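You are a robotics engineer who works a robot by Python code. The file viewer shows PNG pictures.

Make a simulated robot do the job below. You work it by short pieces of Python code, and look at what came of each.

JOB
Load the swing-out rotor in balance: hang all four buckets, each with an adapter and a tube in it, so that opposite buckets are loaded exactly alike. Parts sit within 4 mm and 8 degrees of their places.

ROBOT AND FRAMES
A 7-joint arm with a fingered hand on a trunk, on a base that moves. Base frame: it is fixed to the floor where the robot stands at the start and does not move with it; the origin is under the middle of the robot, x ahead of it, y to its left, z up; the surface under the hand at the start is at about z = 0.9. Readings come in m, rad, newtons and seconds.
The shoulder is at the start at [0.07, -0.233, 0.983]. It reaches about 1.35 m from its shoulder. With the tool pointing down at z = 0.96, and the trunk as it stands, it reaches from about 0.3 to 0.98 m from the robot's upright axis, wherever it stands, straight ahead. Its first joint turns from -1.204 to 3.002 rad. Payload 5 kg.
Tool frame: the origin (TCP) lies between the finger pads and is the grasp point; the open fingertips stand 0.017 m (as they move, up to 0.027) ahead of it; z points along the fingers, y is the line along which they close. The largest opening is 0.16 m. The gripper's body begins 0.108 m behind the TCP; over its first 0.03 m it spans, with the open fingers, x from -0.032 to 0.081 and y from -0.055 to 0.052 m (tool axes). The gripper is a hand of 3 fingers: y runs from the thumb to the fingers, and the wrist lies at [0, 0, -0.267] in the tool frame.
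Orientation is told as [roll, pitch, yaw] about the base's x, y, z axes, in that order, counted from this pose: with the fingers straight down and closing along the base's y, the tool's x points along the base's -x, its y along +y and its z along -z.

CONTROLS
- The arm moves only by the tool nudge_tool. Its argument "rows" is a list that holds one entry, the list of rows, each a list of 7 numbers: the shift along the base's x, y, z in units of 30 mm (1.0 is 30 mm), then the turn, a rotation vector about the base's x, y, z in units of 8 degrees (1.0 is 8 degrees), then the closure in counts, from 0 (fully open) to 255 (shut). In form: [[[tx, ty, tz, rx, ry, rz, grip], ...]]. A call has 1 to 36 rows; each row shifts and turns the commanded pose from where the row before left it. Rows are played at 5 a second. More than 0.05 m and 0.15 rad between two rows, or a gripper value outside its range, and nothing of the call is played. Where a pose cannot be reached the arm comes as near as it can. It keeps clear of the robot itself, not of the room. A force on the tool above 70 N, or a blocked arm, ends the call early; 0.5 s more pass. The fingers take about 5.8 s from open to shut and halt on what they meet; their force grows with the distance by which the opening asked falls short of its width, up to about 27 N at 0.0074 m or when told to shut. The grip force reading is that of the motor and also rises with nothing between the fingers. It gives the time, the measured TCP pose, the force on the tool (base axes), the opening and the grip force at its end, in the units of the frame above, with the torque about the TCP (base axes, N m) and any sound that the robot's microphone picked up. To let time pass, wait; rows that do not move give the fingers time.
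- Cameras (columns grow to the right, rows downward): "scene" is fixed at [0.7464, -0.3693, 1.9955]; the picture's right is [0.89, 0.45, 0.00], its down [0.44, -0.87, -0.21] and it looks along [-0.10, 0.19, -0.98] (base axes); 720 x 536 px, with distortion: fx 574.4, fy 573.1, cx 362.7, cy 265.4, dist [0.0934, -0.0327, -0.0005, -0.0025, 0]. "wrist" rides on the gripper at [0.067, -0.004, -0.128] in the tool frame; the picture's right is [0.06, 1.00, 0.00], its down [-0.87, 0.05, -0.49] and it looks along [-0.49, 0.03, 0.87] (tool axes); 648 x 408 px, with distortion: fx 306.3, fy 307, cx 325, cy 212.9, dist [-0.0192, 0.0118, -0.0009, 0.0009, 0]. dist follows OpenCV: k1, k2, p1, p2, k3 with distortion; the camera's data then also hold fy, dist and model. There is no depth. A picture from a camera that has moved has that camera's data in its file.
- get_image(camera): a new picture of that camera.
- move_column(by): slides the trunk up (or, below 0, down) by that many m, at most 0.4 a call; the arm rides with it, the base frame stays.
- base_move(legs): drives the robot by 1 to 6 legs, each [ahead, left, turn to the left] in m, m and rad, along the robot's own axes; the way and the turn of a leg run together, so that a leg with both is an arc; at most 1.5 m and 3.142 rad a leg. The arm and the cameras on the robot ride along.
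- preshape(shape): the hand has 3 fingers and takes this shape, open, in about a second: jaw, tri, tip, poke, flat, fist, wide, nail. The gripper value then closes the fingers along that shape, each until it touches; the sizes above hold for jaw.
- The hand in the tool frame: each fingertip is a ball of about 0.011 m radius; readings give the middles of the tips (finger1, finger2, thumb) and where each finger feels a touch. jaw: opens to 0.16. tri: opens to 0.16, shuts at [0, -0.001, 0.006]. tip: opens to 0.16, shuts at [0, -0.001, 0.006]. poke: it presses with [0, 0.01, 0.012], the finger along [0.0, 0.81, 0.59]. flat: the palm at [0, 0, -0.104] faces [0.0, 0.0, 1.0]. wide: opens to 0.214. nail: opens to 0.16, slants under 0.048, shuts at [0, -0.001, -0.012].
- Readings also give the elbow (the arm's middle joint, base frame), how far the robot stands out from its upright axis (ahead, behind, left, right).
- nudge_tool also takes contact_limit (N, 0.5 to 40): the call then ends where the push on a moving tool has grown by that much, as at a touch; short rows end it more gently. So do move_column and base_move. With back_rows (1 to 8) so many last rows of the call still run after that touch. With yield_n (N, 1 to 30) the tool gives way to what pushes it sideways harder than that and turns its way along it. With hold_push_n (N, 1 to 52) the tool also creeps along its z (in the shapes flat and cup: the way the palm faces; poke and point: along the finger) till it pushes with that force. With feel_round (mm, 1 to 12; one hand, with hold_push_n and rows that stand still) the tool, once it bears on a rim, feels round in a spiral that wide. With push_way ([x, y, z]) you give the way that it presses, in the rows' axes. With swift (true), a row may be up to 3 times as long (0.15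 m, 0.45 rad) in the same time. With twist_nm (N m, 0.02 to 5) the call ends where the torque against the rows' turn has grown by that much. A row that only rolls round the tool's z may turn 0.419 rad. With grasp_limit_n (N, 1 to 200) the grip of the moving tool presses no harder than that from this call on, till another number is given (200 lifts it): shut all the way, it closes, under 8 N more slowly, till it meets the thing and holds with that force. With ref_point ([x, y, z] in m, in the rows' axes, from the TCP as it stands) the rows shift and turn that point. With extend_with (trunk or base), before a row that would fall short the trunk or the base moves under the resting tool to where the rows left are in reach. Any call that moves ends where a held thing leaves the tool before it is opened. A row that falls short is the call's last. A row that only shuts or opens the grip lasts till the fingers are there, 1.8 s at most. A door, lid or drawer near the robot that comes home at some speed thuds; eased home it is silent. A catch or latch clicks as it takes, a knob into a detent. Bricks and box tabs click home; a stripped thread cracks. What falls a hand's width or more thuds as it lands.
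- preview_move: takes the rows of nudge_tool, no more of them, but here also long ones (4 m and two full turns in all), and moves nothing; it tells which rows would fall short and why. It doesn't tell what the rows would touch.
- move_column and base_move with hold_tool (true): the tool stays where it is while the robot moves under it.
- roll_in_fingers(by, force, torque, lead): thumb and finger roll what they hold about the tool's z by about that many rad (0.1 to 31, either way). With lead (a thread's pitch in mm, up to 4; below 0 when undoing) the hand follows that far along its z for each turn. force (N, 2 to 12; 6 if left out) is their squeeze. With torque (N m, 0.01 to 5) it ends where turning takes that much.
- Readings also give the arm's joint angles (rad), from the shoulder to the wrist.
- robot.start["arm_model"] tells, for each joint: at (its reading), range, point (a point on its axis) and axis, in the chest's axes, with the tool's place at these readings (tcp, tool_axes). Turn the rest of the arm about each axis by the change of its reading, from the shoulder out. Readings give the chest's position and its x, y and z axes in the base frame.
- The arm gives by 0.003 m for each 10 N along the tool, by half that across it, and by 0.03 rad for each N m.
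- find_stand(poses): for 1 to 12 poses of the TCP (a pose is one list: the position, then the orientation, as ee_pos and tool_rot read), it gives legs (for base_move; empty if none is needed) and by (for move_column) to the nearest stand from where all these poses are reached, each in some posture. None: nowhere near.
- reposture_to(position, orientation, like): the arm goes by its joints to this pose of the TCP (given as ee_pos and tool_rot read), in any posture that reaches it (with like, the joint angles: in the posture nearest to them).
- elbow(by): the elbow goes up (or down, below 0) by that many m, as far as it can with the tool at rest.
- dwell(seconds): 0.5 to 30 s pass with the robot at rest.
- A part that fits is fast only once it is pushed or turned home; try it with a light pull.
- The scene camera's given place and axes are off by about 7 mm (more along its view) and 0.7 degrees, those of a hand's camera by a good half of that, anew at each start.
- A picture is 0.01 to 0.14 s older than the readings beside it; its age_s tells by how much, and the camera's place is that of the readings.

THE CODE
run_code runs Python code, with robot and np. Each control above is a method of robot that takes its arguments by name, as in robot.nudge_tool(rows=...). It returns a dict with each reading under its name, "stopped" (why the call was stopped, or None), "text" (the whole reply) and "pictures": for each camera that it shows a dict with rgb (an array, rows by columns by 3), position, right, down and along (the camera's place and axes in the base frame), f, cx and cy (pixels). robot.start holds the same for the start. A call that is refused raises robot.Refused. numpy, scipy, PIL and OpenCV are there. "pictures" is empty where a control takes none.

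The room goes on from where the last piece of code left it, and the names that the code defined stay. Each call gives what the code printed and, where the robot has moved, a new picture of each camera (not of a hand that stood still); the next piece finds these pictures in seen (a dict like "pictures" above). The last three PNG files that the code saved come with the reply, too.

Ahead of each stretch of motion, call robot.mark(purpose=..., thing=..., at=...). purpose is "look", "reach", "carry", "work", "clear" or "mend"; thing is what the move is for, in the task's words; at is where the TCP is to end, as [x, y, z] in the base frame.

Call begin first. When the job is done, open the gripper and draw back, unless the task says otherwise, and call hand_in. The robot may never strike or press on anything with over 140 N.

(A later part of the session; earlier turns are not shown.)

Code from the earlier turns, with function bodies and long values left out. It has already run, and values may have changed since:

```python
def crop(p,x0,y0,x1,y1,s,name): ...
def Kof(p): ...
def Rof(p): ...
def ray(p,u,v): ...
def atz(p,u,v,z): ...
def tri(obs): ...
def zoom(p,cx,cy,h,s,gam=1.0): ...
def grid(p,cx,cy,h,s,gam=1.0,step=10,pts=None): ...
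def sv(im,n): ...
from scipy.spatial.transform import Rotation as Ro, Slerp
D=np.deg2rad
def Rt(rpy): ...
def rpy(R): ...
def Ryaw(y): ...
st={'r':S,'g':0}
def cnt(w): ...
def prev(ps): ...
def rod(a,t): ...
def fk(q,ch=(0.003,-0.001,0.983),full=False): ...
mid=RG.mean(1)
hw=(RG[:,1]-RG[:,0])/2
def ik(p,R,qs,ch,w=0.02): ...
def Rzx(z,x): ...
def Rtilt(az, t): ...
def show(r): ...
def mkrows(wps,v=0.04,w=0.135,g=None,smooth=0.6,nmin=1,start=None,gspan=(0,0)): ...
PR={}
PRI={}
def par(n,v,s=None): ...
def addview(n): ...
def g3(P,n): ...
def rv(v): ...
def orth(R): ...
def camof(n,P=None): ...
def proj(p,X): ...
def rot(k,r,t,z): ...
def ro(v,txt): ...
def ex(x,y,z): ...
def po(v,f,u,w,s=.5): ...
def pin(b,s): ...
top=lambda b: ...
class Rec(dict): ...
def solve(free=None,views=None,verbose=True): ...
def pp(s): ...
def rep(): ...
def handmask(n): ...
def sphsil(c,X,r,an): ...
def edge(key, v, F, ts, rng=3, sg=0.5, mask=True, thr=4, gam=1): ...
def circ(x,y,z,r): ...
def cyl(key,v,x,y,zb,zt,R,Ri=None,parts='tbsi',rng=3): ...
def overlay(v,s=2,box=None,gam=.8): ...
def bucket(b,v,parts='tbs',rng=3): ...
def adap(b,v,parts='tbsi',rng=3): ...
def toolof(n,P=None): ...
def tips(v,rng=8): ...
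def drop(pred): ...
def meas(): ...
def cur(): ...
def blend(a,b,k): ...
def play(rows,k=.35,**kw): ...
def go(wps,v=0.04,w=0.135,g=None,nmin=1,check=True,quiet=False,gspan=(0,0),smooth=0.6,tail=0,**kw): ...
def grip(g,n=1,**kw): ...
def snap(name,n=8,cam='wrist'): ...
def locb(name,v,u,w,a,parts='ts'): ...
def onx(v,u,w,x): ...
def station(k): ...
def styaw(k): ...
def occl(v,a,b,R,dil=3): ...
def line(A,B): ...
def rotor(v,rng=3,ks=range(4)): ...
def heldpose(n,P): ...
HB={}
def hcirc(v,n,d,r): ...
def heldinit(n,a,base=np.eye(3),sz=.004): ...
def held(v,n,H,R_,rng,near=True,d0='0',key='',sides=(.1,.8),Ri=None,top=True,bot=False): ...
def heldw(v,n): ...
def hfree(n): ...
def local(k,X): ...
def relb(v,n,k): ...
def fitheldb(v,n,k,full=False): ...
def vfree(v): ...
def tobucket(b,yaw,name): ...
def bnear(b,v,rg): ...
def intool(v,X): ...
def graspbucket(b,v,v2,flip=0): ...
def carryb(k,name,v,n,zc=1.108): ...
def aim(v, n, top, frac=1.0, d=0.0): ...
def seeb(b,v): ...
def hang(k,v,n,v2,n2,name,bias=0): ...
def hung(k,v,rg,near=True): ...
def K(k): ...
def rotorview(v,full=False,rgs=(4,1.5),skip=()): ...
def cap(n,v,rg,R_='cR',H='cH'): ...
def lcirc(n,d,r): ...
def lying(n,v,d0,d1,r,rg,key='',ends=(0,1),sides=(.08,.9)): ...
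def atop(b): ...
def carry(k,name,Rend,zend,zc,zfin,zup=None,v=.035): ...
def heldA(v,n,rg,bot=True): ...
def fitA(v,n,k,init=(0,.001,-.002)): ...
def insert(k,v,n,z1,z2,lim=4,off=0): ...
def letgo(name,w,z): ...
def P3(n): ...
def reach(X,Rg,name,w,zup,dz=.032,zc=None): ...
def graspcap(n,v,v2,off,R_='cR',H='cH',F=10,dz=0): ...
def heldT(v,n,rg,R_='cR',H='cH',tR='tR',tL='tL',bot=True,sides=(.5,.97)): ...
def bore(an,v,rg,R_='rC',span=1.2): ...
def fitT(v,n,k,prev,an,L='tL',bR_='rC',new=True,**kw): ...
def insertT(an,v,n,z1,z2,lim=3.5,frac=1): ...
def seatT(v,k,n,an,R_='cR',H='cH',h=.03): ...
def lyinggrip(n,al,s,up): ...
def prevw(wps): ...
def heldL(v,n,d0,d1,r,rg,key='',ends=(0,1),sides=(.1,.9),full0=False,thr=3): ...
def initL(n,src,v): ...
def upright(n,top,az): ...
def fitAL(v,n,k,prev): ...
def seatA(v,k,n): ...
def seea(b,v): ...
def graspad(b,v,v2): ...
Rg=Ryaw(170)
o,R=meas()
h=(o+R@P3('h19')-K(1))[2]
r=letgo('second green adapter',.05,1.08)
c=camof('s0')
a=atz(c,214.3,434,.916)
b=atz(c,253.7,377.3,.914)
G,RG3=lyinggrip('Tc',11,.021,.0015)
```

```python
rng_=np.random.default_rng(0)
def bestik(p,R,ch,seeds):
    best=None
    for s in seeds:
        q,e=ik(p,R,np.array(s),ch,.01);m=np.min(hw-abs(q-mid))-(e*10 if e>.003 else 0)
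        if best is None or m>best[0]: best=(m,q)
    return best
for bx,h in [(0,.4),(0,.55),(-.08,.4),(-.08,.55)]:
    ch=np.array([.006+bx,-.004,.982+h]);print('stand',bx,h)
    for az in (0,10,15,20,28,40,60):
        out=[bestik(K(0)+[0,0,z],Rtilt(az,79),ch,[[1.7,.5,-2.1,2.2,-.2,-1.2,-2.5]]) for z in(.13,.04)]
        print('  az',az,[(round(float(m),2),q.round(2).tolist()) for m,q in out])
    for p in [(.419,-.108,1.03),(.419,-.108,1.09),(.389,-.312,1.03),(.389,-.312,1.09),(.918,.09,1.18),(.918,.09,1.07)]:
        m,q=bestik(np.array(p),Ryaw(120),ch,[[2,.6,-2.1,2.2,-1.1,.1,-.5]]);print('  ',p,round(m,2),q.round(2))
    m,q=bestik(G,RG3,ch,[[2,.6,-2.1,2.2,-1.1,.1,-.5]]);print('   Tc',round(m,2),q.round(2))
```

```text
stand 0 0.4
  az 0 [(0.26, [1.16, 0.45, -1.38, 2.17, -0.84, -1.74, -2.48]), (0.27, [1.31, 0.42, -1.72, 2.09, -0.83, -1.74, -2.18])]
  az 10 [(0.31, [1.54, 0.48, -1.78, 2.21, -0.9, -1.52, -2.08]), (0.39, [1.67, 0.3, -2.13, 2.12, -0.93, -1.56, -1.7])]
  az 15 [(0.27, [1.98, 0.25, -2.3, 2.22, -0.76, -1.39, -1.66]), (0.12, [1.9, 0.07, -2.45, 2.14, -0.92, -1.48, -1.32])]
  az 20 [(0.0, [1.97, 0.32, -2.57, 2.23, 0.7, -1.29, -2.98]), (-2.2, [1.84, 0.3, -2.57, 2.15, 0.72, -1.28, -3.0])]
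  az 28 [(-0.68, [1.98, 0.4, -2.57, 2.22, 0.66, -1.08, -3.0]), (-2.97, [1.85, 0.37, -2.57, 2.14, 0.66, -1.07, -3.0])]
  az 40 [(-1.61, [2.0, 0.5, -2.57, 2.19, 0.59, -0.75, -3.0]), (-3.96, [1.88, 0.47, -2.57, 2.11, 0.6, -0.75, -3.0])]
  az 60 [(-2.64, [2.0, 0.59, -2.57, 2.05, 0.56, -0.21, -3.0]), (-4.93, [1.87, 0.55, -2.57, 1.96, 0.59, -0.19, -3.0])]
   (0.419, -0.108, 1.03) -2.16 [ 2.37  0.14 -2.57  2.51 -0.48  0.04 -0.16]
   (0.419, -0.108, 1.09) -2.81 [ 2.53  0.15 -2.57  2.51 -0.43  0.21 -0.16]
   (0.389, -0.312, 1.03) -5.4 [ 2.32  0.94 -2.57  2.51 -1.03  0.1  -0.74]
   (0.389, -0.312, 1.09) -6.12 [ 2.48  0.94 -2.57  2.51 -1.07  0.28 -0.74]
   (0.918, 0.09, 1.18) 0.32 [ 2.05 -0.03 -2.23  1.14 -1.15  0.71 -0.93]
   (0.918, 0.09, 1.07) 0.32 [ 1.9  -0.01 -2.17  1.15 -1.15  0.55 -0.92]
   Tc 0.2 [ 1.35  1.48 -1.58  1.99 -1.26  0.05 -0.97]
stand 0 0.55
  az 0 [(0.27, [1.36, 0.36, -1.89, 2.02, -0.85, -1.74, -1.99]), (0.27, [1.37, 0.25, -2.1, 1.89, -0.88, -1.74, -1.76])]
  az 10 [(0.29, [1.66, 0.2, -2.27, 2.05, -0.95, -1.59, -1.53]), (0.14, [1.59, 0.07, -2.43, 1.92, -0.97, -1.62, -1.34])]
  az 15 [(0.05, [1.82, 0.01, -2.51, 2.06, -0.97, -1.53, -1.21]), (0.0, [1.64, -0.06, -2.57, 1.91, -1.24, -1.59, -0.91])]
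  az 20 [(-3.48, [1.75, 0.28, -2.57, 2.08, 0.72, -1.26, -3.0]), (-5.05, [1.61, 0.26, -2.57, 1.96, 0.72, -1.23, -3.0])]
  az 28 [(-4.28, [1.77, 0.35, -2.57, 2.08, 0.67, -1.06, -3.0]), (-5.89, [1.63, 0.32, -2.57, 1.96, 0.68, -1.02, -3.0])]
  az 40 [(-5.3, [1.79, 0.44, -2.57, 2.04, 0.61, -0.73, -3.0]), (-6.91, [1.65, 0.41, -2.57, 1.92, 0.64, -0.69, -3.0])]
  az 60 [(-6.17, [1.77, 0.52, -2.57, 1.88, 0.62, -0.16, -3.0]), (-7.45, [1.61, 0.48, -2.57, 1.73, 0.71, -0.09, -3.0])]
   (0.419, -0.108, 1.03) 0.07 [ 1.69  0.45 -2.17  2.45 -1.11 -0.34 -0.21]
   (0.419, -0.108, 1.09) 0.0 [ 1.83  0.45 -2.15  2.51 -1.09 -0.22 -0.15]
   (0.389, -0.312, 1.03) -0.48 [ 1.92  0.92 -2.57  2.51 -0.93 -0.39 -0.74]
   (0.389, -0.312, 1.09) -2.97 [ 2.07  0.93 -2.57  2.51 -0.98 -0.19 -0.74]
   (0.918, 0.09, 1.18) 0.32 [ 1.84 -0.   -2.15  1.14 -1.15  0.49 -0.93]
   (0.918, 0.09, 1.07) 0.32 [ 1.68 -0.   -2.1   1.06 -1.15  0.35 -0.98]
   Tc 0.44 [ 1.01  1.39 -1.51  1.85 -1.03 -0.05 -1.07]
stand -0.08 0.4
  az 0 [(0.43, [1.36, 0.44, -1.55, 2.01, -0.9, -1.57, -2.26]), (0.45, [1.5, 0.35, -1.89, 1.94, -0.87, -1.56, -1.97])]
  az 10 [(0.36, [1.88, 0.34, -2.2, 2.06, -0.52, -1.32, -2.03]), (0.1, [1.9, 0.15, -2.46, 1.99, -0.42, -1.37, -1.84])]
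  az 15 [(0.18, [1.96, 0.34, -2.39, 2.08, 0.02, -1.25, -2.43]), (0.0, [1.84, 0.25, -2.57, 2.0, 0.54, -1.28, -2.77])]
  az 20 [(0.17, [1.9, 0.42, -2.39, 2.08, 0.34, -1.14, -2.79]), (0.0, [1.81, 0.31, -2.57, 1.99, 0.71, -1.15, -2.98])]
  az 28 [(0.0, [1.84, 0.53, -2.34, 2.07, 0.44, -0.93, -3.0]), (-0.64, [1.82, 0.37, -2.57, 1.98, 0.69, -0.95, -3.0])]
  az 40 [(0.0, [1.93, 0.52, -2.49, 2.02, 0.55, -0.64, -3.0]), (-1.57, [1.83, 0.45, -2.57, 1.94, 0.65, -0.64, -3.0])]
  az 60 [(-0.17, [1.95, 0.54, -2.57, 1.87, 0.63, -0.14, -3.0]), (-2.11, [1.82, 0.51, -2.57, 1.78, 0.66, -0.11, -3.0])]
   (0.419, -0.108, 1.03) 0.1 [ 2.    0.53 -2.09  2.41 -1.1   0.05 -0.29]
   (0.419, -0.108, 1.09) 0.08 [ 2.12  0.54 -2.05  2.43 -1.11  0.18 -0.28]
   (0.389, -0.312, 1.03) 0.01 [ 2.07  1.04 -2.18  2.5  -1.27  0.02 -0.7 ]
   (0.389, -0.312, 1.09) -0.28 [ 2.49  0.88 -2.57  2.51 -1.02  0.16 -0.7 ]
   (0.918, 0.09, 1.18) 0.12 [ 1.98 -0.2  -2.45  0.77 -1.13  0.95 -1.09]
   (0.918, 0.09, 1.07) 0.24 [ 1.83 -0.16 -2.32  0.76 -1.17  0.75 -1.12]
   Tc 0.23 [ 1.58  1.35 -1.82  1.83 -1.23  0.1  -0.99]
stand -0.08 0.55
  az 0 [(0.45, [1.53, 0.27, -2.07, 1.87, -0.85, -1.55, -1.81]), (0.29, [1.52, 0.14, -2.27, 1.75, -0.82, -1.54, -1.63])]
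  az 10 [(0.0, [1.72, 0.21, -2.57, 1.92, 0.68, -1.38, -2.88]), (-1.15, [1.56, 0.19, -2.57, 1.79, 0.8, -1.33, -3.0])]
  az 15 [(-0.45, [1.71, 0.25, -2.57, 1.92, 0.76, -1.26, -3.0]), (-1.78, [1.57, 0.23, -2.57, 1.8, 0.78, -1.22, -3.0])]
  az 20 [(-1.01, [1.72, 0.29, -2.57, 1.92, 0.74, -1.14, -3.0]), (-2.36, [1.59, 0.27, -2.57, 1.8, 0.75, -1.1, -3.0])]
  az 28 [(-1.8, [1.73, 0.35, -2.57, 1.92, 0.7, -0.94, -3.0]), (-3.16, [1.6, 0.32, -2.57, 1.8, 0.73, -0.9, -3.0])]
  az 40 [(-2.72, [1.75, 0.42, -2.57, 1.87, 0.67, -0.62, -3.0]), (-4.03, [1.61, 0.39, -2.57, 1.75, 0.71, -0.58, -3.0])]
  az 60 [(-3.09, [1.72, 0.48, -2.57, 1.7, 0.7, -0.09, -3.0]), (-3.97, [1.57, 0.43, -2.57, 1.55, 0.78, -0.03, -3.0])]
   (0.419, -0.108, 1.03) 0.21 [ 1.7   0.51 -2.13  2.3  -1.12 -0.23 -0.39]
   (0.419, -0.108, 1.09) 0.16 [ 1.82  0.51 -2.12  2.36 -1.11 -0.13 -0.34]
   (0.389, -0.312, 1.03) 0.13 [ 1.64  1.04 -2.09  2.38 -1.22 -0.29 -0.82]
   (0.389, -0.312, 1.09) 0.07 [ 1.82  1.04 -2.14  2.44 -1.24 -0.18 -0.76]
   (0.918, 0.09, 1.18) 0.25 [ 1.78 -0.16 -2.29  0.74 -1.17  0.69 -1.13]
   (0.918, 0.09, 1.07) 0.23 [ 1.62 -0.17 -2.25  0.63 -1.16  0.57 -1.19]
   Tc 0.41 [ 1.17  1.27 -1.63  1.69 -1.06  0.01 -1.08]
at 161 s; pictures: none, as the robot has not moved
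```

```python
def tcpath(az,f,tl,t=79):
    Ri=Rtilt(az,t);pe=K(0)+[0,0,.125];p1=G+[0,0,.09]
    w=[(p1,RG3)]
    if f: w.append((p1+(pe+[0,0,.03]-p1)*f,Rtilt(az-10,tl)))
    return w+[(pe+[-.01,-.04,.025],Ri),(pe,Ri),(K(0)+[0,0,.04],Ri)]
for az in (5,10,15,20,24):
    for f,tl in [(0,0),(.5,25),(.7,45)]:
        print(az,f,tl,prevw([(cur()[0]+[0,0,.04],cur()[1]),(G+[0,0,.1],RG3),(G,RG3)]+tcpath(az,f,tl)).split('\n')[0][:150])
```

```text
5 0 0 would fall short: row 5, 7 (row 5: joint 3, 5 at its end (1 is at the shoulder); short by 0.03 m and 0.122 rad; another posture of the arm reaches the
5 0.5 25 would fall short: row 6, 7, 8 (row 6: joint 3, 5 at its end (1 is at the shoulder); short by 0.009 m and 0.035 rad; another posture of the arm reaches
5 0.7 45 would fall short: row 6, 8 (row 6: joint 3, 5 at its end (1 is at the shoulder); short by 0.009 m and 0.035 rad; another posture of the arm reaches th
10 0 0 would fall short: row 7 (row 7: joint 3, 5 at its end (1 is at the shoulder); short by 0.075 m and 0.017 rad; another posture of the arm reaches the l
10 0.5 25 would fall short: row 8 (row 8: joint 3, 5 at its end (1 is at the shoulder); short by 0.065 m and 0.017 rad; another posture of the arm reaches the l
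10 0.7 45 would fall short: row 8 (row 8: joint 3, 5 at its end (1 is at the shoulder); short by 0.064 m and 0.017 rad; another posture of the arm reaches the l
15 0 0 every row is in reach
15 0.5 25 every row is in reach
15 0.7 45 every row is in reach
20 0 0 would fall short: row 7 (row 7: joint 3, 7 at its end (1 is at the shoulder); short by 0.075 m and 0.017 rad; another posture of the arm reaches the l
20 0.5 25 would fall short: row 8 (row 8: joint 3, 7 at its end (1 is at the shoulder); short by 0.076 m and 0.017 rad; another posture of the arm reaches the l
20 0.7 45 would fall short: row 8 (row 8: joint 3, 7 at its end (1 is at the shoulder); short by 0.076 m and 0.017 rad; another posture of the arm reaches the l
24 0 0 would fall short: row 5, 7 (row 5: joint 3, 7 at its end (1 is at the shoulder); short by 0.011 m and 0.052 rad; another posture of the arm reaches th
24 0.5 25 would fall short: row 6, 8 (row 6: joint 3, 7 at its end (1 is at the shoulder); short by 0.006 m and 0.035 rad; another posture of the arm reaches th
24 0.7 45 would fall short: row 6, 8 (row 6: joint 3, 7 at its end (1 is at the shoulder); short by 0.005 m and 0.035 rad; another posture of the arm reaches th
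at 161 s; pictures: scene, wrist
```

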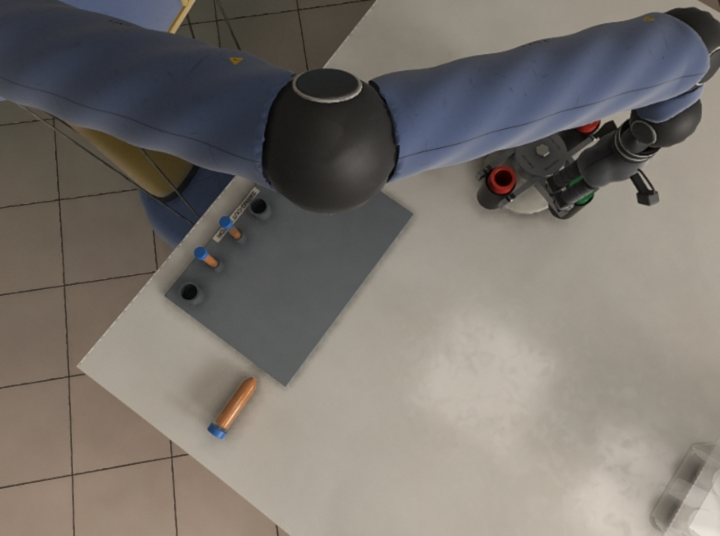

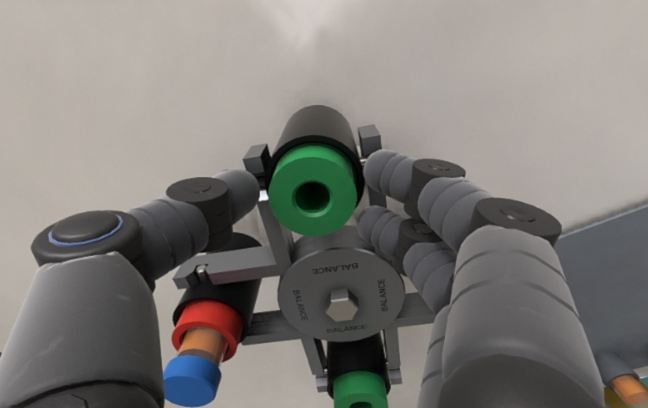

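```python
def tcpath(az,f,tl,t=79):
    Ri=Rtilt(az,t);pe=K(0)+[0,0,.125];p1=G+[0,0,.09]
    w=[(p1,RG3)]
    if f: w.append((p1+(pe+[0,0,.03]-p1)*f,Rtilt(264+(az-264)*.55,tl)))
    return w+[(pe+[-.01,-.04,.025],Ri),(pe,Ri),(K(0)+[0,0,.04],Ri)]
for az in (90,100,110,120,130):
    print(az,np.rad2deg(Ro.from_matrix(Rtilt(az,79)@RG3.T).magnitude()),[(round(float(m),2),q.round(2).tolist()) for m,q in [bestik(K(0)+[0,0,z],Rtilt(az,79),np.array([.006,-.004,1.382]),[[1.7,.7,-2.0,1.7,.2,.6,2.5]]) for z in(.13,.04)]])
    for f,tl in [(0,0),(.5,35)]:
        print('  ',f,tl,prevw([(cur()[0]+[0,0,.04],cur()[1]),(G+[0,0,.1],RG3),(G,RG3)]+tcpath(az,f,tl)).split('\n')[0][:150])
```

```text
90 175.60689328556273 [(0.45, [0.94, 0.69, -0.89, 1.74, -0.79, 0.46, 2.55]), (0.47, [1.01, 0.74, -1.19, 1.69, -0.54, 0.53, 2.53])]
   0 0 every row is in reach
   0.5 35 every row is in reach
100 168.55394423641107 [(0.47, [1.16, 0.71, -1.19, 1.63, -0.69, 0.72, 2.54]), (0.56, [1.11, 0.69, -1.29, 1.56, -0.62, 0.74, 2.44])]
   0 0 every row is in reach
   0.5 35 every row is in reach
110 161.54526143655917 [(0.61, [1.26, 0.64, -1.3, 1.49, -0.8, 0.93, 2.4]), (0.68, [1.2, 0.61, -1.36, 1.41, -0.79, 0.94, 2.27])]
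   0 0 every row is in reach
   0.5 35 every row is in reach
120 154.60949519291174 [(0.55, [1.39, 0.55, -1.46, 1.34, -0.92, 1.15, 2.21]), (0.61, [1.34, 0.52, -1.57, 1.27, -0.86, 1.17, 2.12])]
   0 0 every row is in reach
   0.5 35 every row is in reach
130 147.7772391528453 [(0.57, [1.55, 0.44, -1.76, 1.2, -0.9, 1.42, 2.06]), (0.57, [1.49, 0.39, -1.85, 1.12, -0.86, 1.44, 1.97])]
   0 0 would fall short: row 5 (row 5: joint 3, 5 at its end (1 is at the shoulder); short by 0.23 m and 0.942 rad; another posture of the arm reaches the la
   0.5 35 would fall short: row 6 (row 6: joint 3, 5 at its end (1 is at the shoulder); short by 0.207 m and 0.908 rad; another posture of the arm reaches the l
at 161 s; pictures: scene, wrist
```

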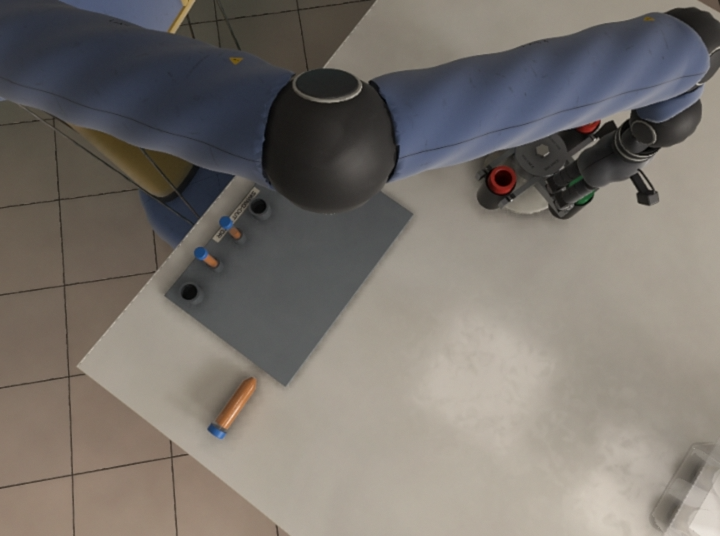

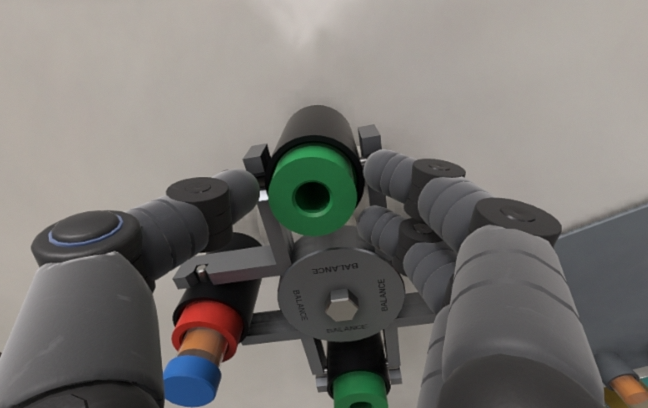

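```python
r=reach(G,RG3,'lying large tube',.058,1.09,dz=.05,zc=1.01)
snap('w48')
def tc(v,rg): lying('Tc',v,'0','cH','cR',rg,'c',(0,1),(.3,.7));lying('Tc',v,'cH','tC','tR',min(rg,3),'b',(),(.1,.9))
for rg in (7,3,1.5): tc('w48',rg);solve(free=vfree('w48')+['Tcx','Tcy','Tcz','Tca'],views=['w48','s0','w44'],verbose=rg<2)
pp('Tcx Tcy Tcz Tca');print(g3(PR,'w48_t'),g3(PR,'w48_r'));sv(overlay('w48',4,(190,80,450,320)),'a.png')
```

```text
{'stopped': None, 'time_s': 166.9, 'ee_pos': [0.5469, -0.5539, 0.9702], 'wrist_force': [0.4, 0.7, -0.3], 'wrist_torque': [-0.02, -0.01, 0.0], 'grip_width': 0.057, 'gripper_force': 0.1, 'joint angles': [2.014, 1.484, -2.168, 2.035, -1.295, 0.108, -0.923]} rpy [ -0.34 -11.06  84.05]
   fingertips: [[0.0153, 0.0398, 0.0065], [-0.0146, 0.0396, 0.0062], [-0.0004, -0.0414, 0.0046]]
   joints allow a turn about the tool's z of: [3.84, -1.92]
   off target mm [-0.5  0.9 -1.4]
bad: {('Tcbs-1', 's0'): 1.2, ('Tcbs-1', 'w44'): 1.3, ('Tcbs1', 'w44'): 1.3}
Tcx=545.4(0.2) Tcy=-574.4(0.3) Tcz=915.1(0.6) Tca=84.0(0.1)
[-0.00053536 -0.00318843 -0.00026951] [-0.0012897   0.00024739 -0.00168445]
at 167 s; pictures: scene, wrist, a.png
```

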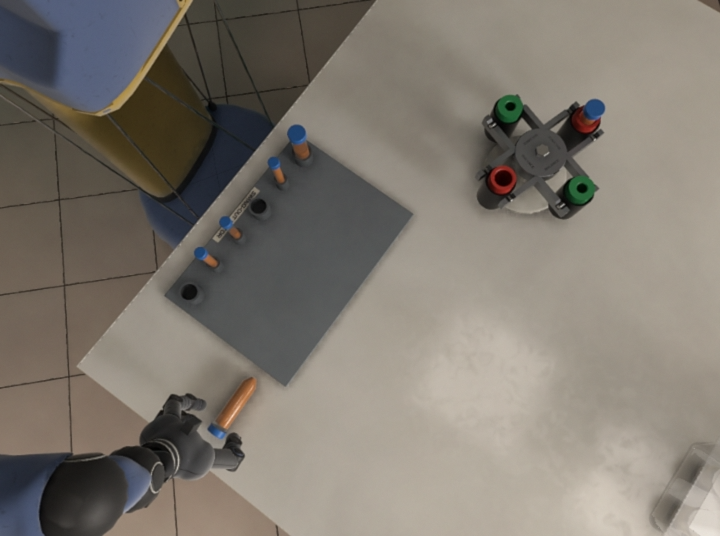

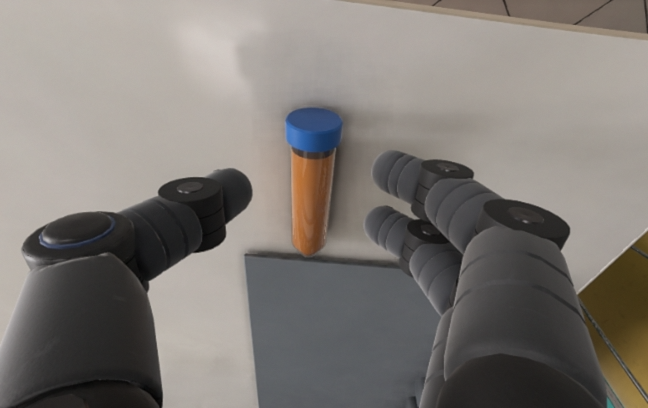

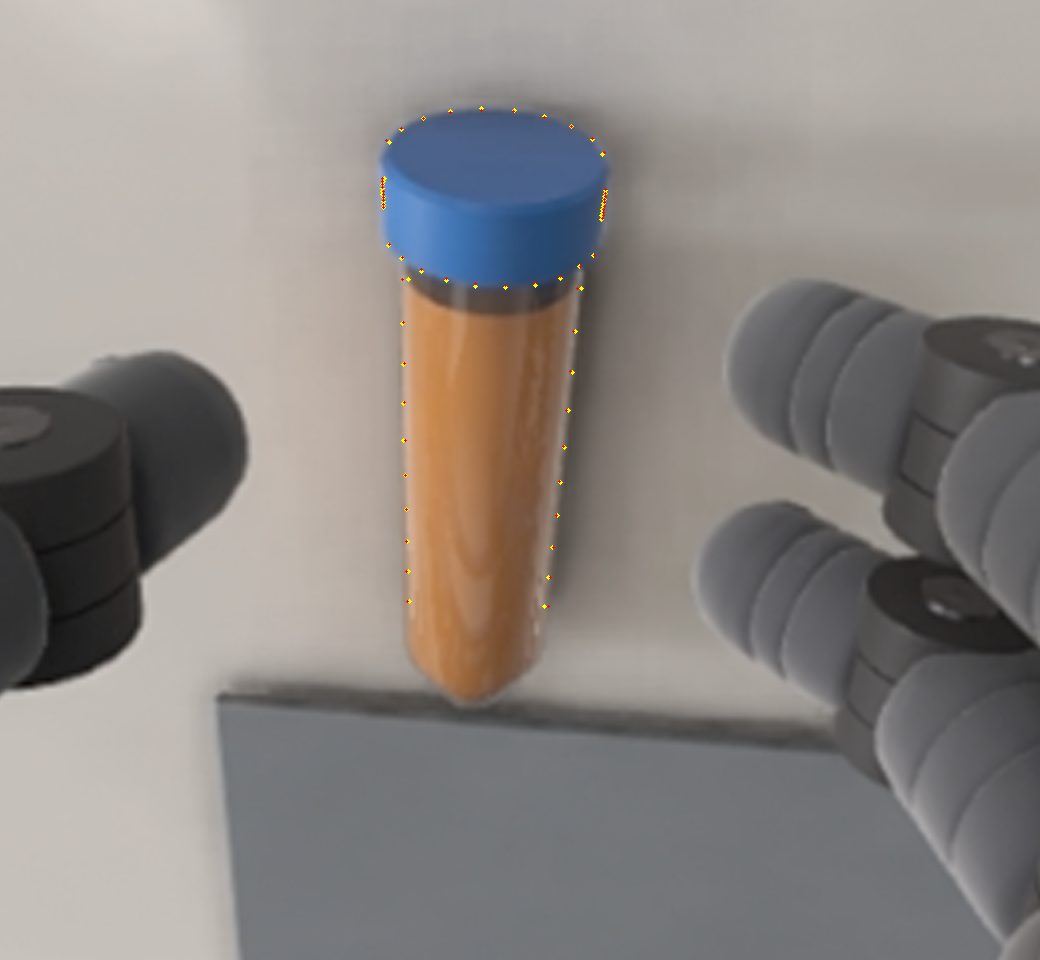

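```python
G,RG3=lyinggrip('Tc',11,.021,.003);o,R=toolof('w48');print(G,G-o)
r=go([(cur()[0]+G-o+RG3@[0,.0005,0],RG3)],v=.013)
snap('w49')
for rg in (7,3,1.5): tc('w49',rg);solve(free=vfree('w49'),views=['w49'],verbose=rg<2)
o,R=toolof('w49');print('err',(o-G).round(4))
assert np.linalg.norm(o-G)<.003
r=grip(255,2,grasp_limit_n=14)
snap('w50');sv(overlay('w50',4,(190,80,450,350)),'a.png')
```

```text
[ 0.54751027 -0.55461187  0.92313808] [ 0.00137167  0.00267417 -0.0477991 ]
{'stopped': None, 'time_s': 168.3, 'ee_pos': [0.5486, -0.5522, 0.9236], 'wrist_force': [-0.8, -0.7, 0.6], 'wrist_torque': [-0.05, -0.01, -0.01], 'grip_width': 0.057, 'gripper_force': 0.2, 'joint angles': [1.927, 1.459, -2.192, 2.007, -1.199, 0.072, -0.937]} rpy [-6.000e-02 -1.094e+01  8.405e+01]
   fingertips: [[0.0153, 0.0398, 0.0065], [-0.0146, 0.0396, 0.0062], [-0.0004, -0.0414, 0.0046]]
   joints allow a turn about the tool's z of: [3.84, -1.92]
   off target mm [ 0.5 -0.5  0.3]
bad: {('Tcce0', 'w49'): 1.2, ('Tcbs-1', 'w49'): 1.5, ('Tcbs1', 'w49'): 1.2}
err [-0.0001 -0.0002 -0.0008]
{'stopped': None, 'time_s': 170.2, 'ee_pos': [0.5488, -0.5522, 0.9235], 'wrist_force': [0.0, 0.3, -0.1], 'wrist_torque': [-0.01, -0.02, -0.02], 'grip_width': 0.0242, 'gripper_force': 14.3, 'joint angles': [1.927, 1.459, -2.192, 2.007, -1.197, 0.07, -0.937]} rpy [-6.000e-02 -1.094e+01  8.405e+01]
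   mean force: [0.1, -0.13, -0.14]
   fingertips: [[0.0154, 0.023, 0.0052], [-0.0144, 0.0196, 0.0064], [0.0005, -0.0244, 0.0052]]
   touch: [[0.015, 0.0152, 0.0059], [-0.0157, 0.0118, 0.0085], [-0.0006, -0.0151, 0.0062]]
   joints allow a turn about the tool's z of: [3.84, -1.92]
at 170 s; pictures: scene, wrist, a.png
```

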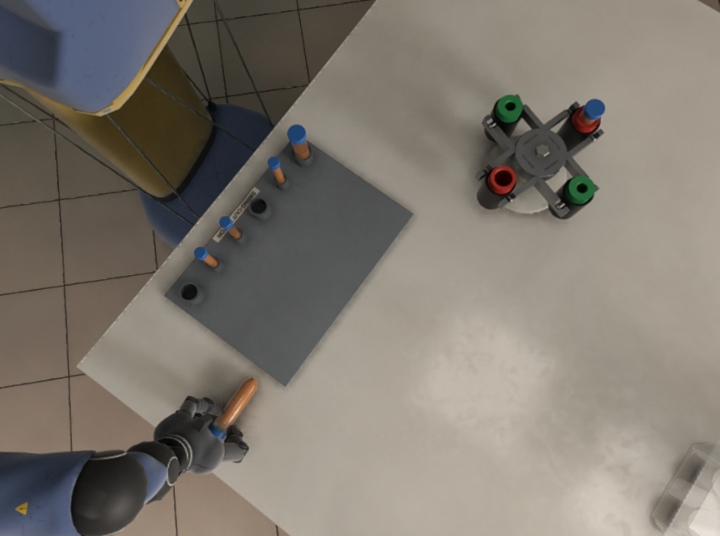

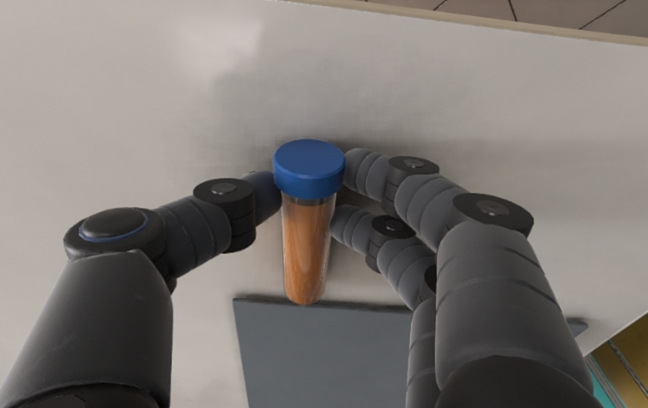

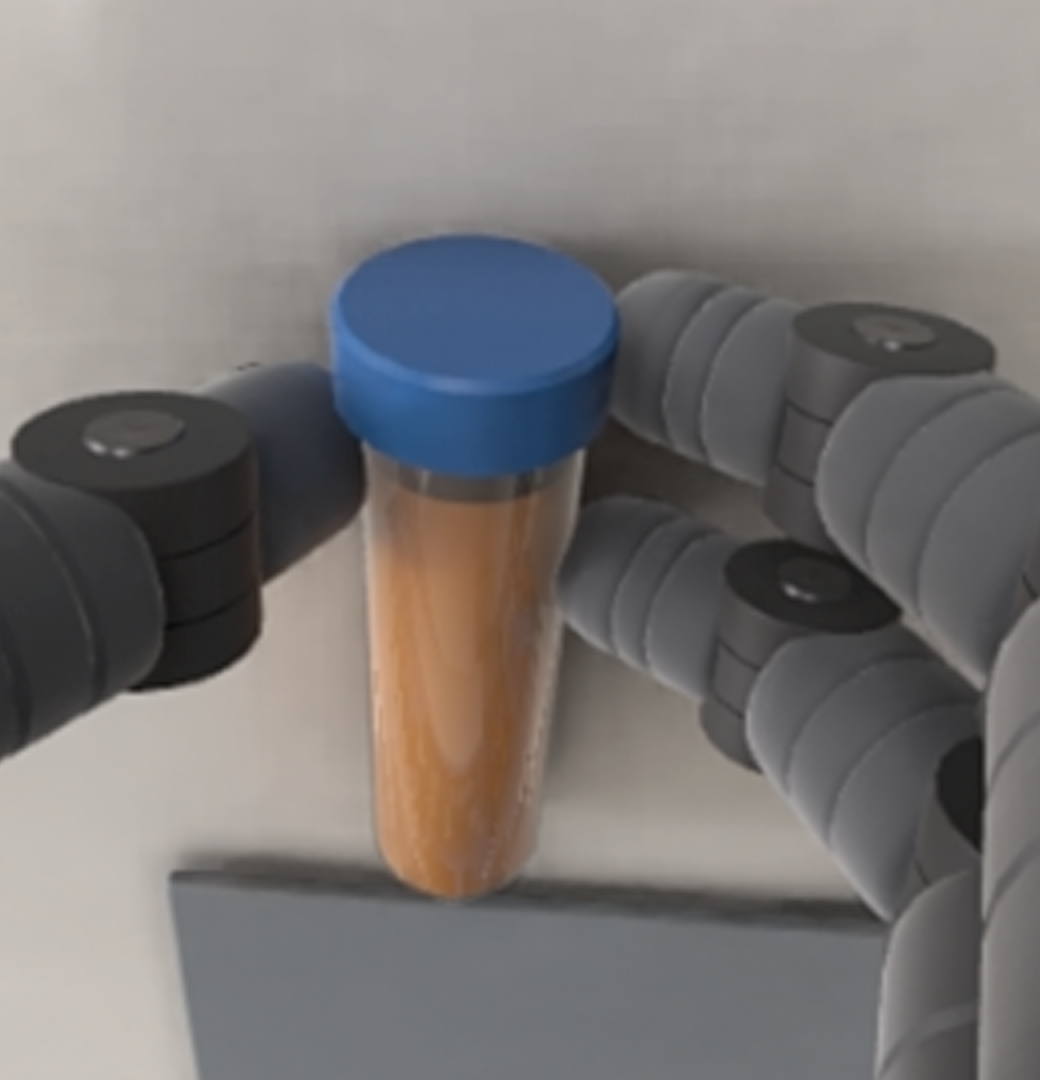

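```python
def heldTL(v,n,rg):
    heldL(v,n,'0','cH','cR',rg,'c',(0,1),(.3,.7));heldL(v,n,'cH','tC','tR',min(rg,2.5),'b',(),(.1,.92),thr=2)
initL('h20','Tc','w49')
for rg in (4,2.5,1.5): heldTL('w50','h20',rg);solve(free=hfree('h20'),views=['w50'],verbose=rg<2)
pp(' '.join(hfree('h20')));print([PRI[n] for n in hfree('h20')])
pe,Re=upright('h20',P3('a0')+[0,0,.128],106);p0=cur()[0];print(pe)
wps=[(p0+[0,0,.08],cur()[1]),(pe+[-.02,-.07,.016],Re),(pe+[0,-.012,.012],Re),(pe,Re)]
print(prevw(wps+[(pe-[0,0,.08],Re)]).split('\n')[0])
rows=mkrows(wps,.03,.125);p,R=cur();a,Q=heldpose('h20',PR)
for x in rows:
    p=p+np.array(x[:3])*.03;R=rv(np.array(x[3:6])*D(8))@R;print(p.round(2),(p+R@(a+Q[:,2]*.117)).round(3),(p-R[:,2]*.267).round(2))
```

```text
bad: {('h20ce0', 'w50'): 1.5, ('h20cs-1', 'w50'): 1.4, ('h20bs-1', 'w50'): 1.1, ('h20bs1', 'w50'): 1.3}
h20x=21.0(0.1) h20y=-1.6(0.1) h20z=3.1(0.3) h20u=7.0(6.7) h20v=9.7(7.4)
[(0.02073086368190968, 0.003), (-0.00017903717437081382, 0.003), (0.0033799556719994227, 0.003), (0.0, 0.05), (0.0, 0.05)]
[0.79577639 0.03909215 1.15129597]
every row is in reach
[ 0.55 -0.55  0.94] [ 0.56  -0.456  0.927] [ 0.54 -0.6   1.2 ]
[ 0.55 -0.55  0.97] [ 0.56  -0.456  0.956] [ 0.54 -0.6   1.23]
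[ 0.55 -0.55  0.99] [ 0.56  -0.454  0.984] [ 0.54 -0.6   1.26]
[ 0.56 -0.54  1.01] [ 0.573 -0.44   0.996] [ 0.56 -0.58  1.27]
[ 0.57 -0.51  1.02] [ 0.589 -0.42   1.001] [ 0.59 -0.56  1.28]
[ 0.58 -0.49  1.02] [ 0.605 -0.4    1.005] [ 0.62 -0.54  1.28]
[ 0.58 -0.47  1.03] [ 0.621 -0.381  1.008] [ 0.65 -0.52  1.28]
[ 0.59 -0.45  1.04] [ 0.636 -0.362  1.011] [ 0.67 -0.5   1.29]
[ 0.6  -0.42  1.04] [ 0.651 -0.344  1.013] [ 0.7  -0.49  1.29]
[ 0.61 -0.4   1.05] [ 0.664 -0.327  1.016] [ 0.72 -0.47  1.28]
[ 0.62 -0.38  1.06] [ 0.677 -0.31   1.018] [ 0.74 -0.46  1.28]
[ 0.63 -0.36  1.06] [ 0.689 -0.293  1.019] [ 0.77 -0.45  1.28]
[ 0.64 -0.34  1.07] [ 0.7   -0.276  1.021] [ 0.79 -0.43  1.27]
[ 0.65 -0.31  1.08] [ 0.71  -0.259  1.023] [ 0.8  -0.42  1.27]
[ 0.66 -0.29  1.09] [ 0.72  -0.243  1.024] [ 0.82 -0.41  1.26]
[ 0.67 -0.27  1.09] [ 0.728 -0.226  1.026] [ 0.83 -0.4   1.26]
[ 0.68 -0.25  1.1 ] [ 0.735 -0.209  1.028] [ 0.84 -0.39  1.25]
[ 0.69 -0.23  1.11] [ 0.742 -0.192  1.03 ] [ 0.85 -0.38  1.25]
[ 0.7  -0.2   1.11] [ 0.748 -0.175  1.033] [ 0.86 -0.38  1.24]
[ 0.71 -0.18  1.12] [ 0.753 -0.157  1.036] [ 0.86 -0.37  1.24]
[ 0.72 -0.16  1.13] [ 0.757 -0.139  1.039] [ 0.87 -0.36  1.23]
[ 0.73 -0.14  1.13] [ 0.76  -0.121  1.043] [ 0.87 -0.35  1.23]
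[ 0.74 -0.12  1.14] [ 0.763 -0.102  1.047] [ 0.87 -0.33  1.23]
[ 0.75 -0.09  1.15] [ 0.766 -0.082  1.052] [ 0.86 -0.32  1.23]
[ 0.76 -0.07  1.15] [ 0.768 -0.062  1.058] [ 0.86 -0.31  1.22]
[ 0.77 -0.05  1.16] [ 0.771 -0.041  1.064] [ 0.85 -0.29  1.23]
[ 0.78 -0.03  1.17] [ 0.774 -0.018  1.069] [ 0.85 -0.28  1.23]
[0.79 0.   1.17] [0.783 0.009 1.068] [ 0.86 -0.25  1.23]
[0.79 0.03 1.16] [0.791 0.035 1.062] [ 0.87 -0.22  1.22]
[0.8  0.04 1.15] [0.792 0.046 1.054] [ 0.87 -0.21  1.21]
at 170 s; pictures: scene, wrist
```

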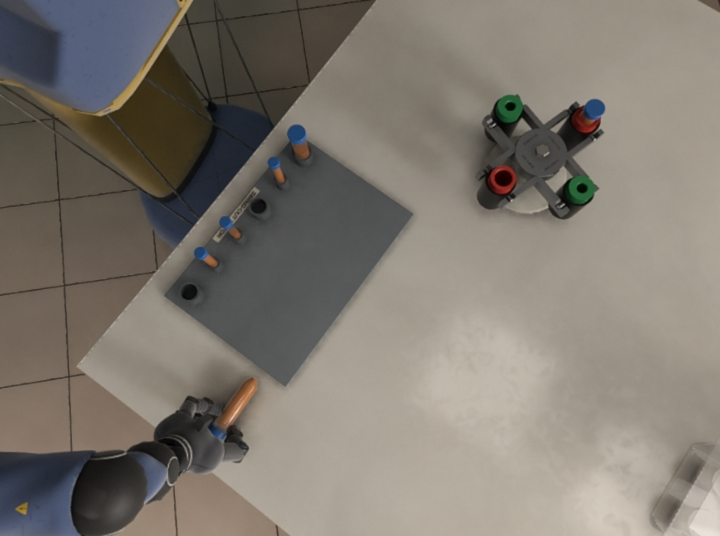

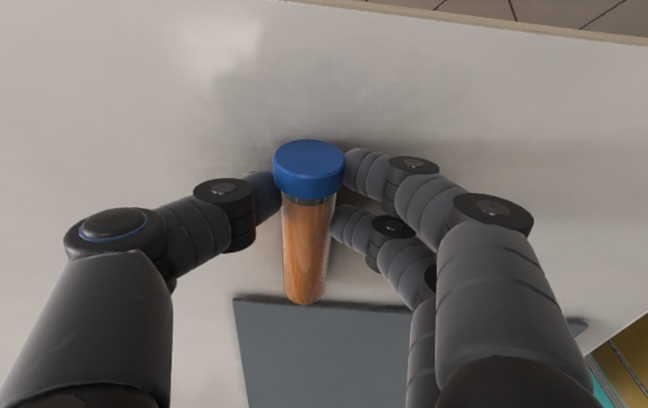

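```python
robot.mark(purpose='carry',thing='lying large tube',at=list(map(float,pe-[0,0,.078])))
r=go(wps,v=.03,w=.125)
v='w51';n='h21';snap(v);s=snap('s5',cam='scene');heldinit(n,P3('h20'),HB['h20'],sz=.003);PR[n+'u']=PR['h20u'];PR[n+'v']=PR['h20v']
for rg in (5,2.5,1.5): heldTL(v,n,rg);solve(free=hfree(n),views=[v],verbose=rg<2)
a,Q=heldw(v,n);occl(v,a,a+Q[:,2]*.1,.0155);rotorview(v,rgs=(5,3,1.5));pp(' '.join(hfree(n)))
a,Q=heldw(v,n);print('top',((a-P3('a0'))*1e3).round(1),'foot',((a+Q[:,2]*.117-P3('a0'))*1e3).round(1));sv(overlay(v,4,(180,110,440,390)),'a.png')
t=np.linspace(0,6.28,24)
sv(grid(s,512,162,40,12,.8,pts=np.vstack([proj(camof('s5'),hcirc(v,n,d,r_)(PR,t)) for d,r_ in(('0','cR'),('tC','tR'))])),'b.png')
```

```text
{'stopped': None, 'time_s': 176.7, 'ee_pos': [0.7958, 0.0388, 1.1522], 'wrist_force': [-0.4, -0.3, -0.5], 'wrist_torque': [-0.01, 0.01, 0.01], 'grip_width': 0.024, 'gripper_force': 14.2, 'joint angles': [1.173, 0.646, -1.133, 1.531, -0.918, 0.791, 2.374]} rpy [ -1.38  77.18 -75.11]
   fingertips: [[0.0154, 0.023, 0.0052], [-0.0144, 0.0196, 0.0064], [0.0005, -0.0244, 0.0052]]
   touch: [[0.015, 0.0151, 0.0061], [-0.0152, 0.0117, 0.0083], [0.0005, -0.0148, 0.0065]]
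   joints allow a turn about the tool's z of: [0.873, -6.283]
   off target mm [ 0.  -0.3  0.9]
bad: {('h21cs-1', 'w51'): 1.7, ('h21bs1', 'w51'): 1.4}
bad: {('h21cs-1', 'w51'): 1.7, ('h21bs1', 'w51'): 1.4}
viewcorr [ 0.6 -0.7 -0.5] [-0.7 -0.8  0.5]
h21x=20.5(0.1) h21y=-1.6(0.1) h21z=4.6(0.3) h21u=21.0(6.9) h21v=8.9(7.7)
top [ -0.7   0.7 128.2] foot [-1.3  0.8 11.2]
at 177 s; pictures: scene, wrist, a.png, b.png
```

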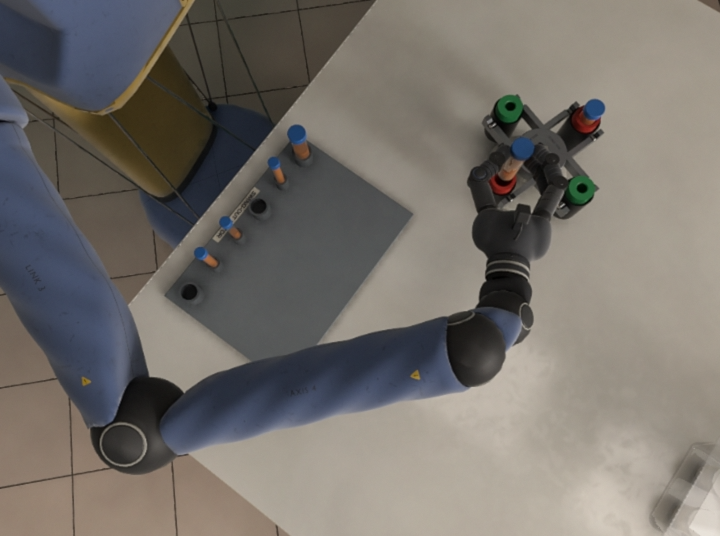

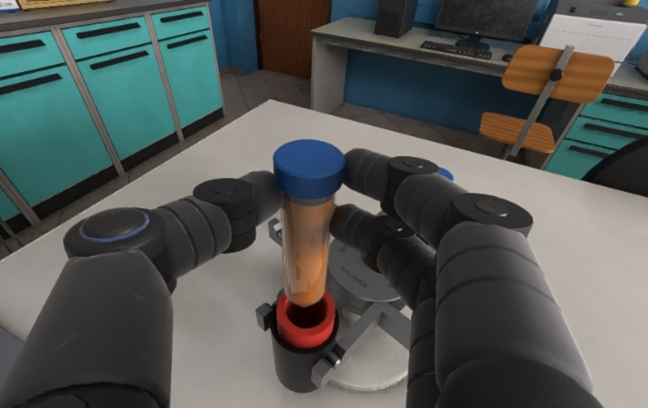

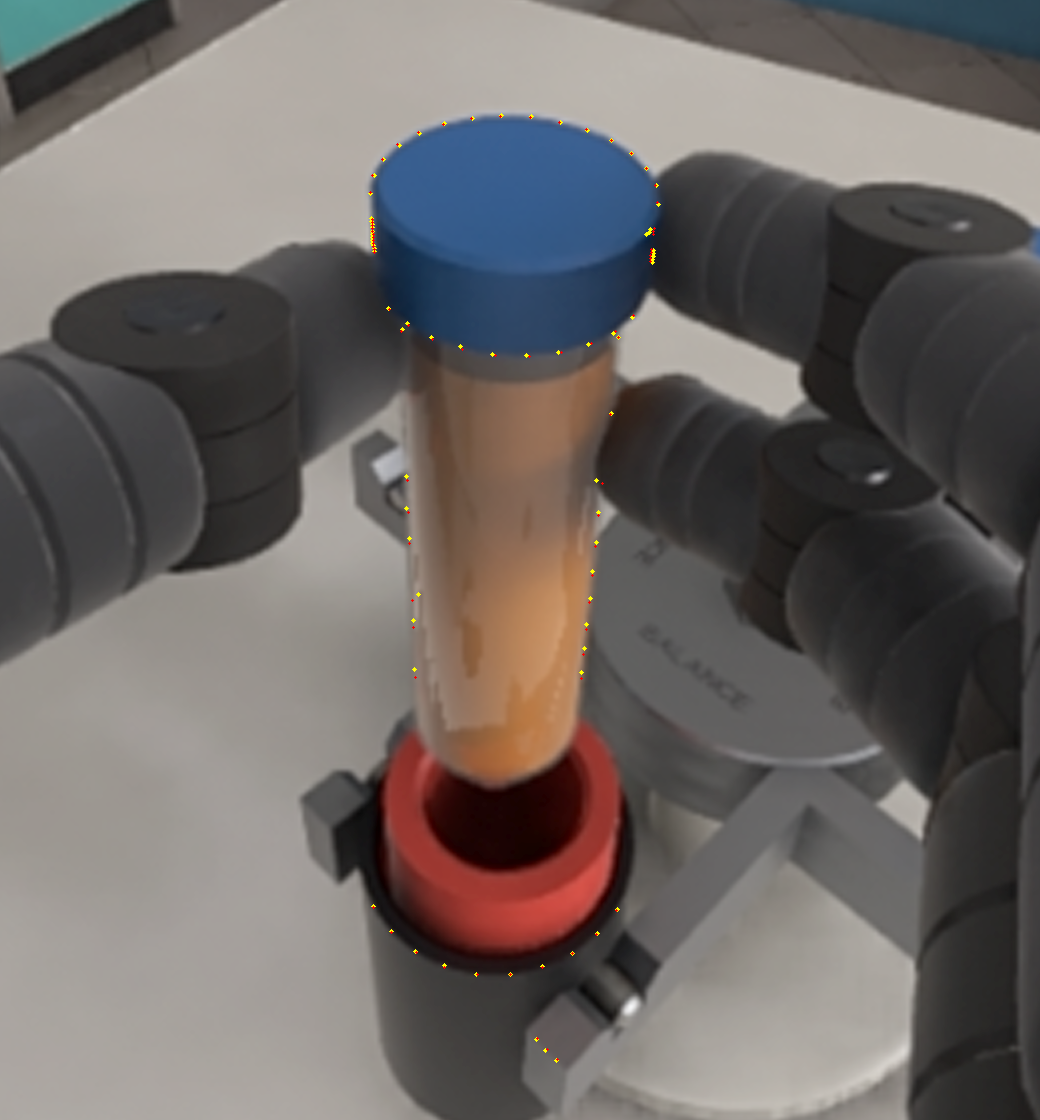

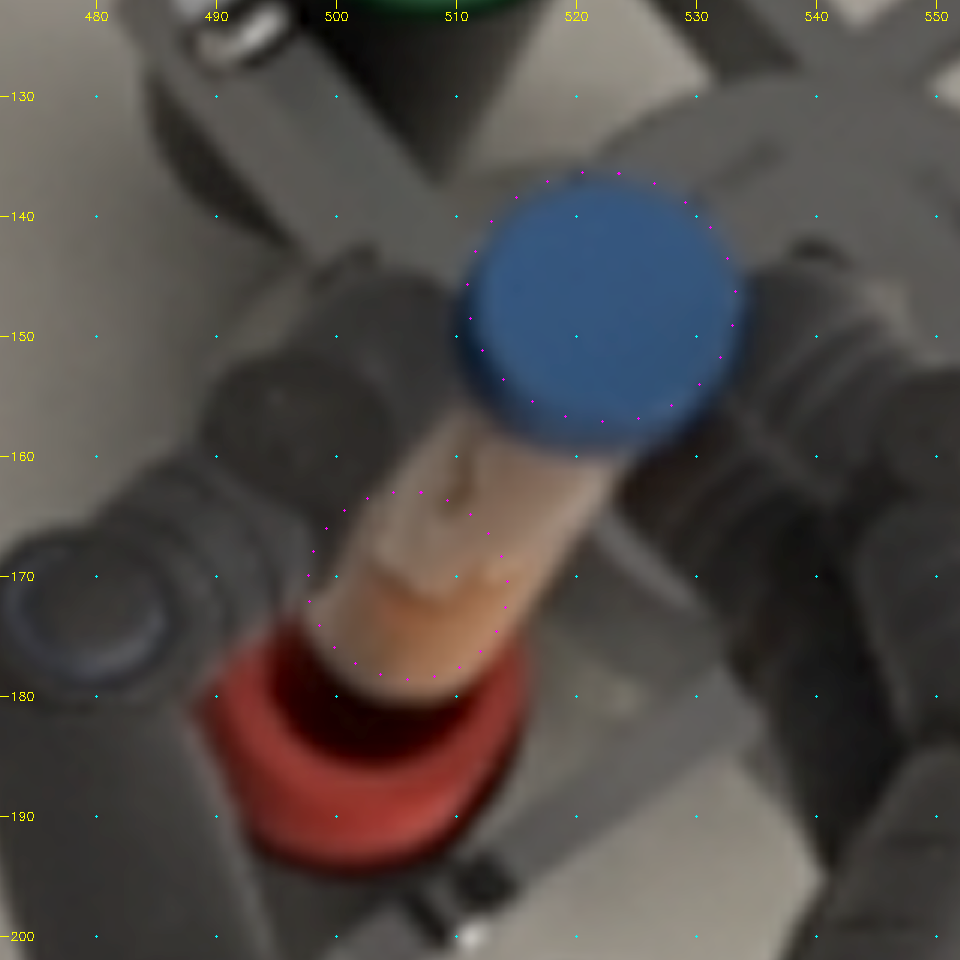

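```python
def heldscene(v,n,sv_,rg,R_='cR',tR='tR',tC='tC'):
    o,R=toolof(v);a,Q=heldpose(n,PR);c=Q.T@(R.T@(camof(sv_)['position']-o)-a);an=np.arctan2(c[1],c[0])
    edge(n+'t',sv_,hcirc(v,n,'0',R_),an+np.pi+np.linspace(-1.5,1.5,12),rg,.4)
    edge(n+'b',sv_,hcirc(v,n,tC,tR),an+np.linspace(-1.3,1.3,12),rg,.4)
for rg in (3,1.5): heldscene('w51','h21','s5',rg);heldTL('w51','h21',rg);solve(free=hfree('h21')+vfree('w51'),views=['w51','s5'])
pp(' '.join(hfree('h21')));a,Q=heldw('w51','h21');print('top',((a-P3('a0'))*1e3).round(1),'foot',((a+Q[:,2]*.117-P3('a0'))*1e3).round(1))
assert np.linalg.norm((a+Q[:,2]*.117-P3('a0'))[:2])<.006
r=insertT('a0','w51','h21',.119,.051)
```

```text
bad: {('h21cs-1', 'w51'): 3.0, ('h21bs-1', 'w51'): 1.5, ('h21bs1', 'w51'): 3.5, ('h21t', 's5'): 2.1, ('h21b', 's5'): 2.4}
bad: {('h21cs-1', 'w51'): 1.6, ('h21bs1', 'w51'): 1.2, ('h21t', 's5'): 1.3}
h21x=20.9(0.1) h21y=-1.5(0.1) h21z=4.0(0.3) h21u=36.2(6.6) h21v=-16.7(3.5)
top [-0.000e+00 -1.000e-01  1.292e+02] foot [-0.3 -2.8 12.2]
{'stopped': None, 'time_s': 180.8, 'ee_pos': [0.7961, 0.0399, 1.0742], 'wrist_force': [0.0, -0.4, -1.4], 'wrist_torque': [-0.01, 0.0, 0.01], 'grip_width': 0.024, 'gripper_force': 13.3, 'joint angles': [1.107, 0.628, -1.175, 1.47, -0.899, 0.803, 2.258]} rpy [  1.49  78.32 -72.54]
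   mean force: [-0.15, 0.21, -0.22]
   fingertips: [[0.0154, 0.023, 0.0052], [-0.0144, 0.0196, 0.0064], [0.0005, -0.0244, 0.0052]]
   touch: [[0.0146, 0.0149, 0.0058], [-0.0143, 0.0119, 0.0073], [0.0001, -0.0152, 0.0065]]
   joints allow a turn about the tool's z of: [0.873, -6.283]
   off target mm [0.2 0.3 1. ]
top over adapter [ 0.1  1.2 50.8]
at 181 s; pictures: scene, wrist
```

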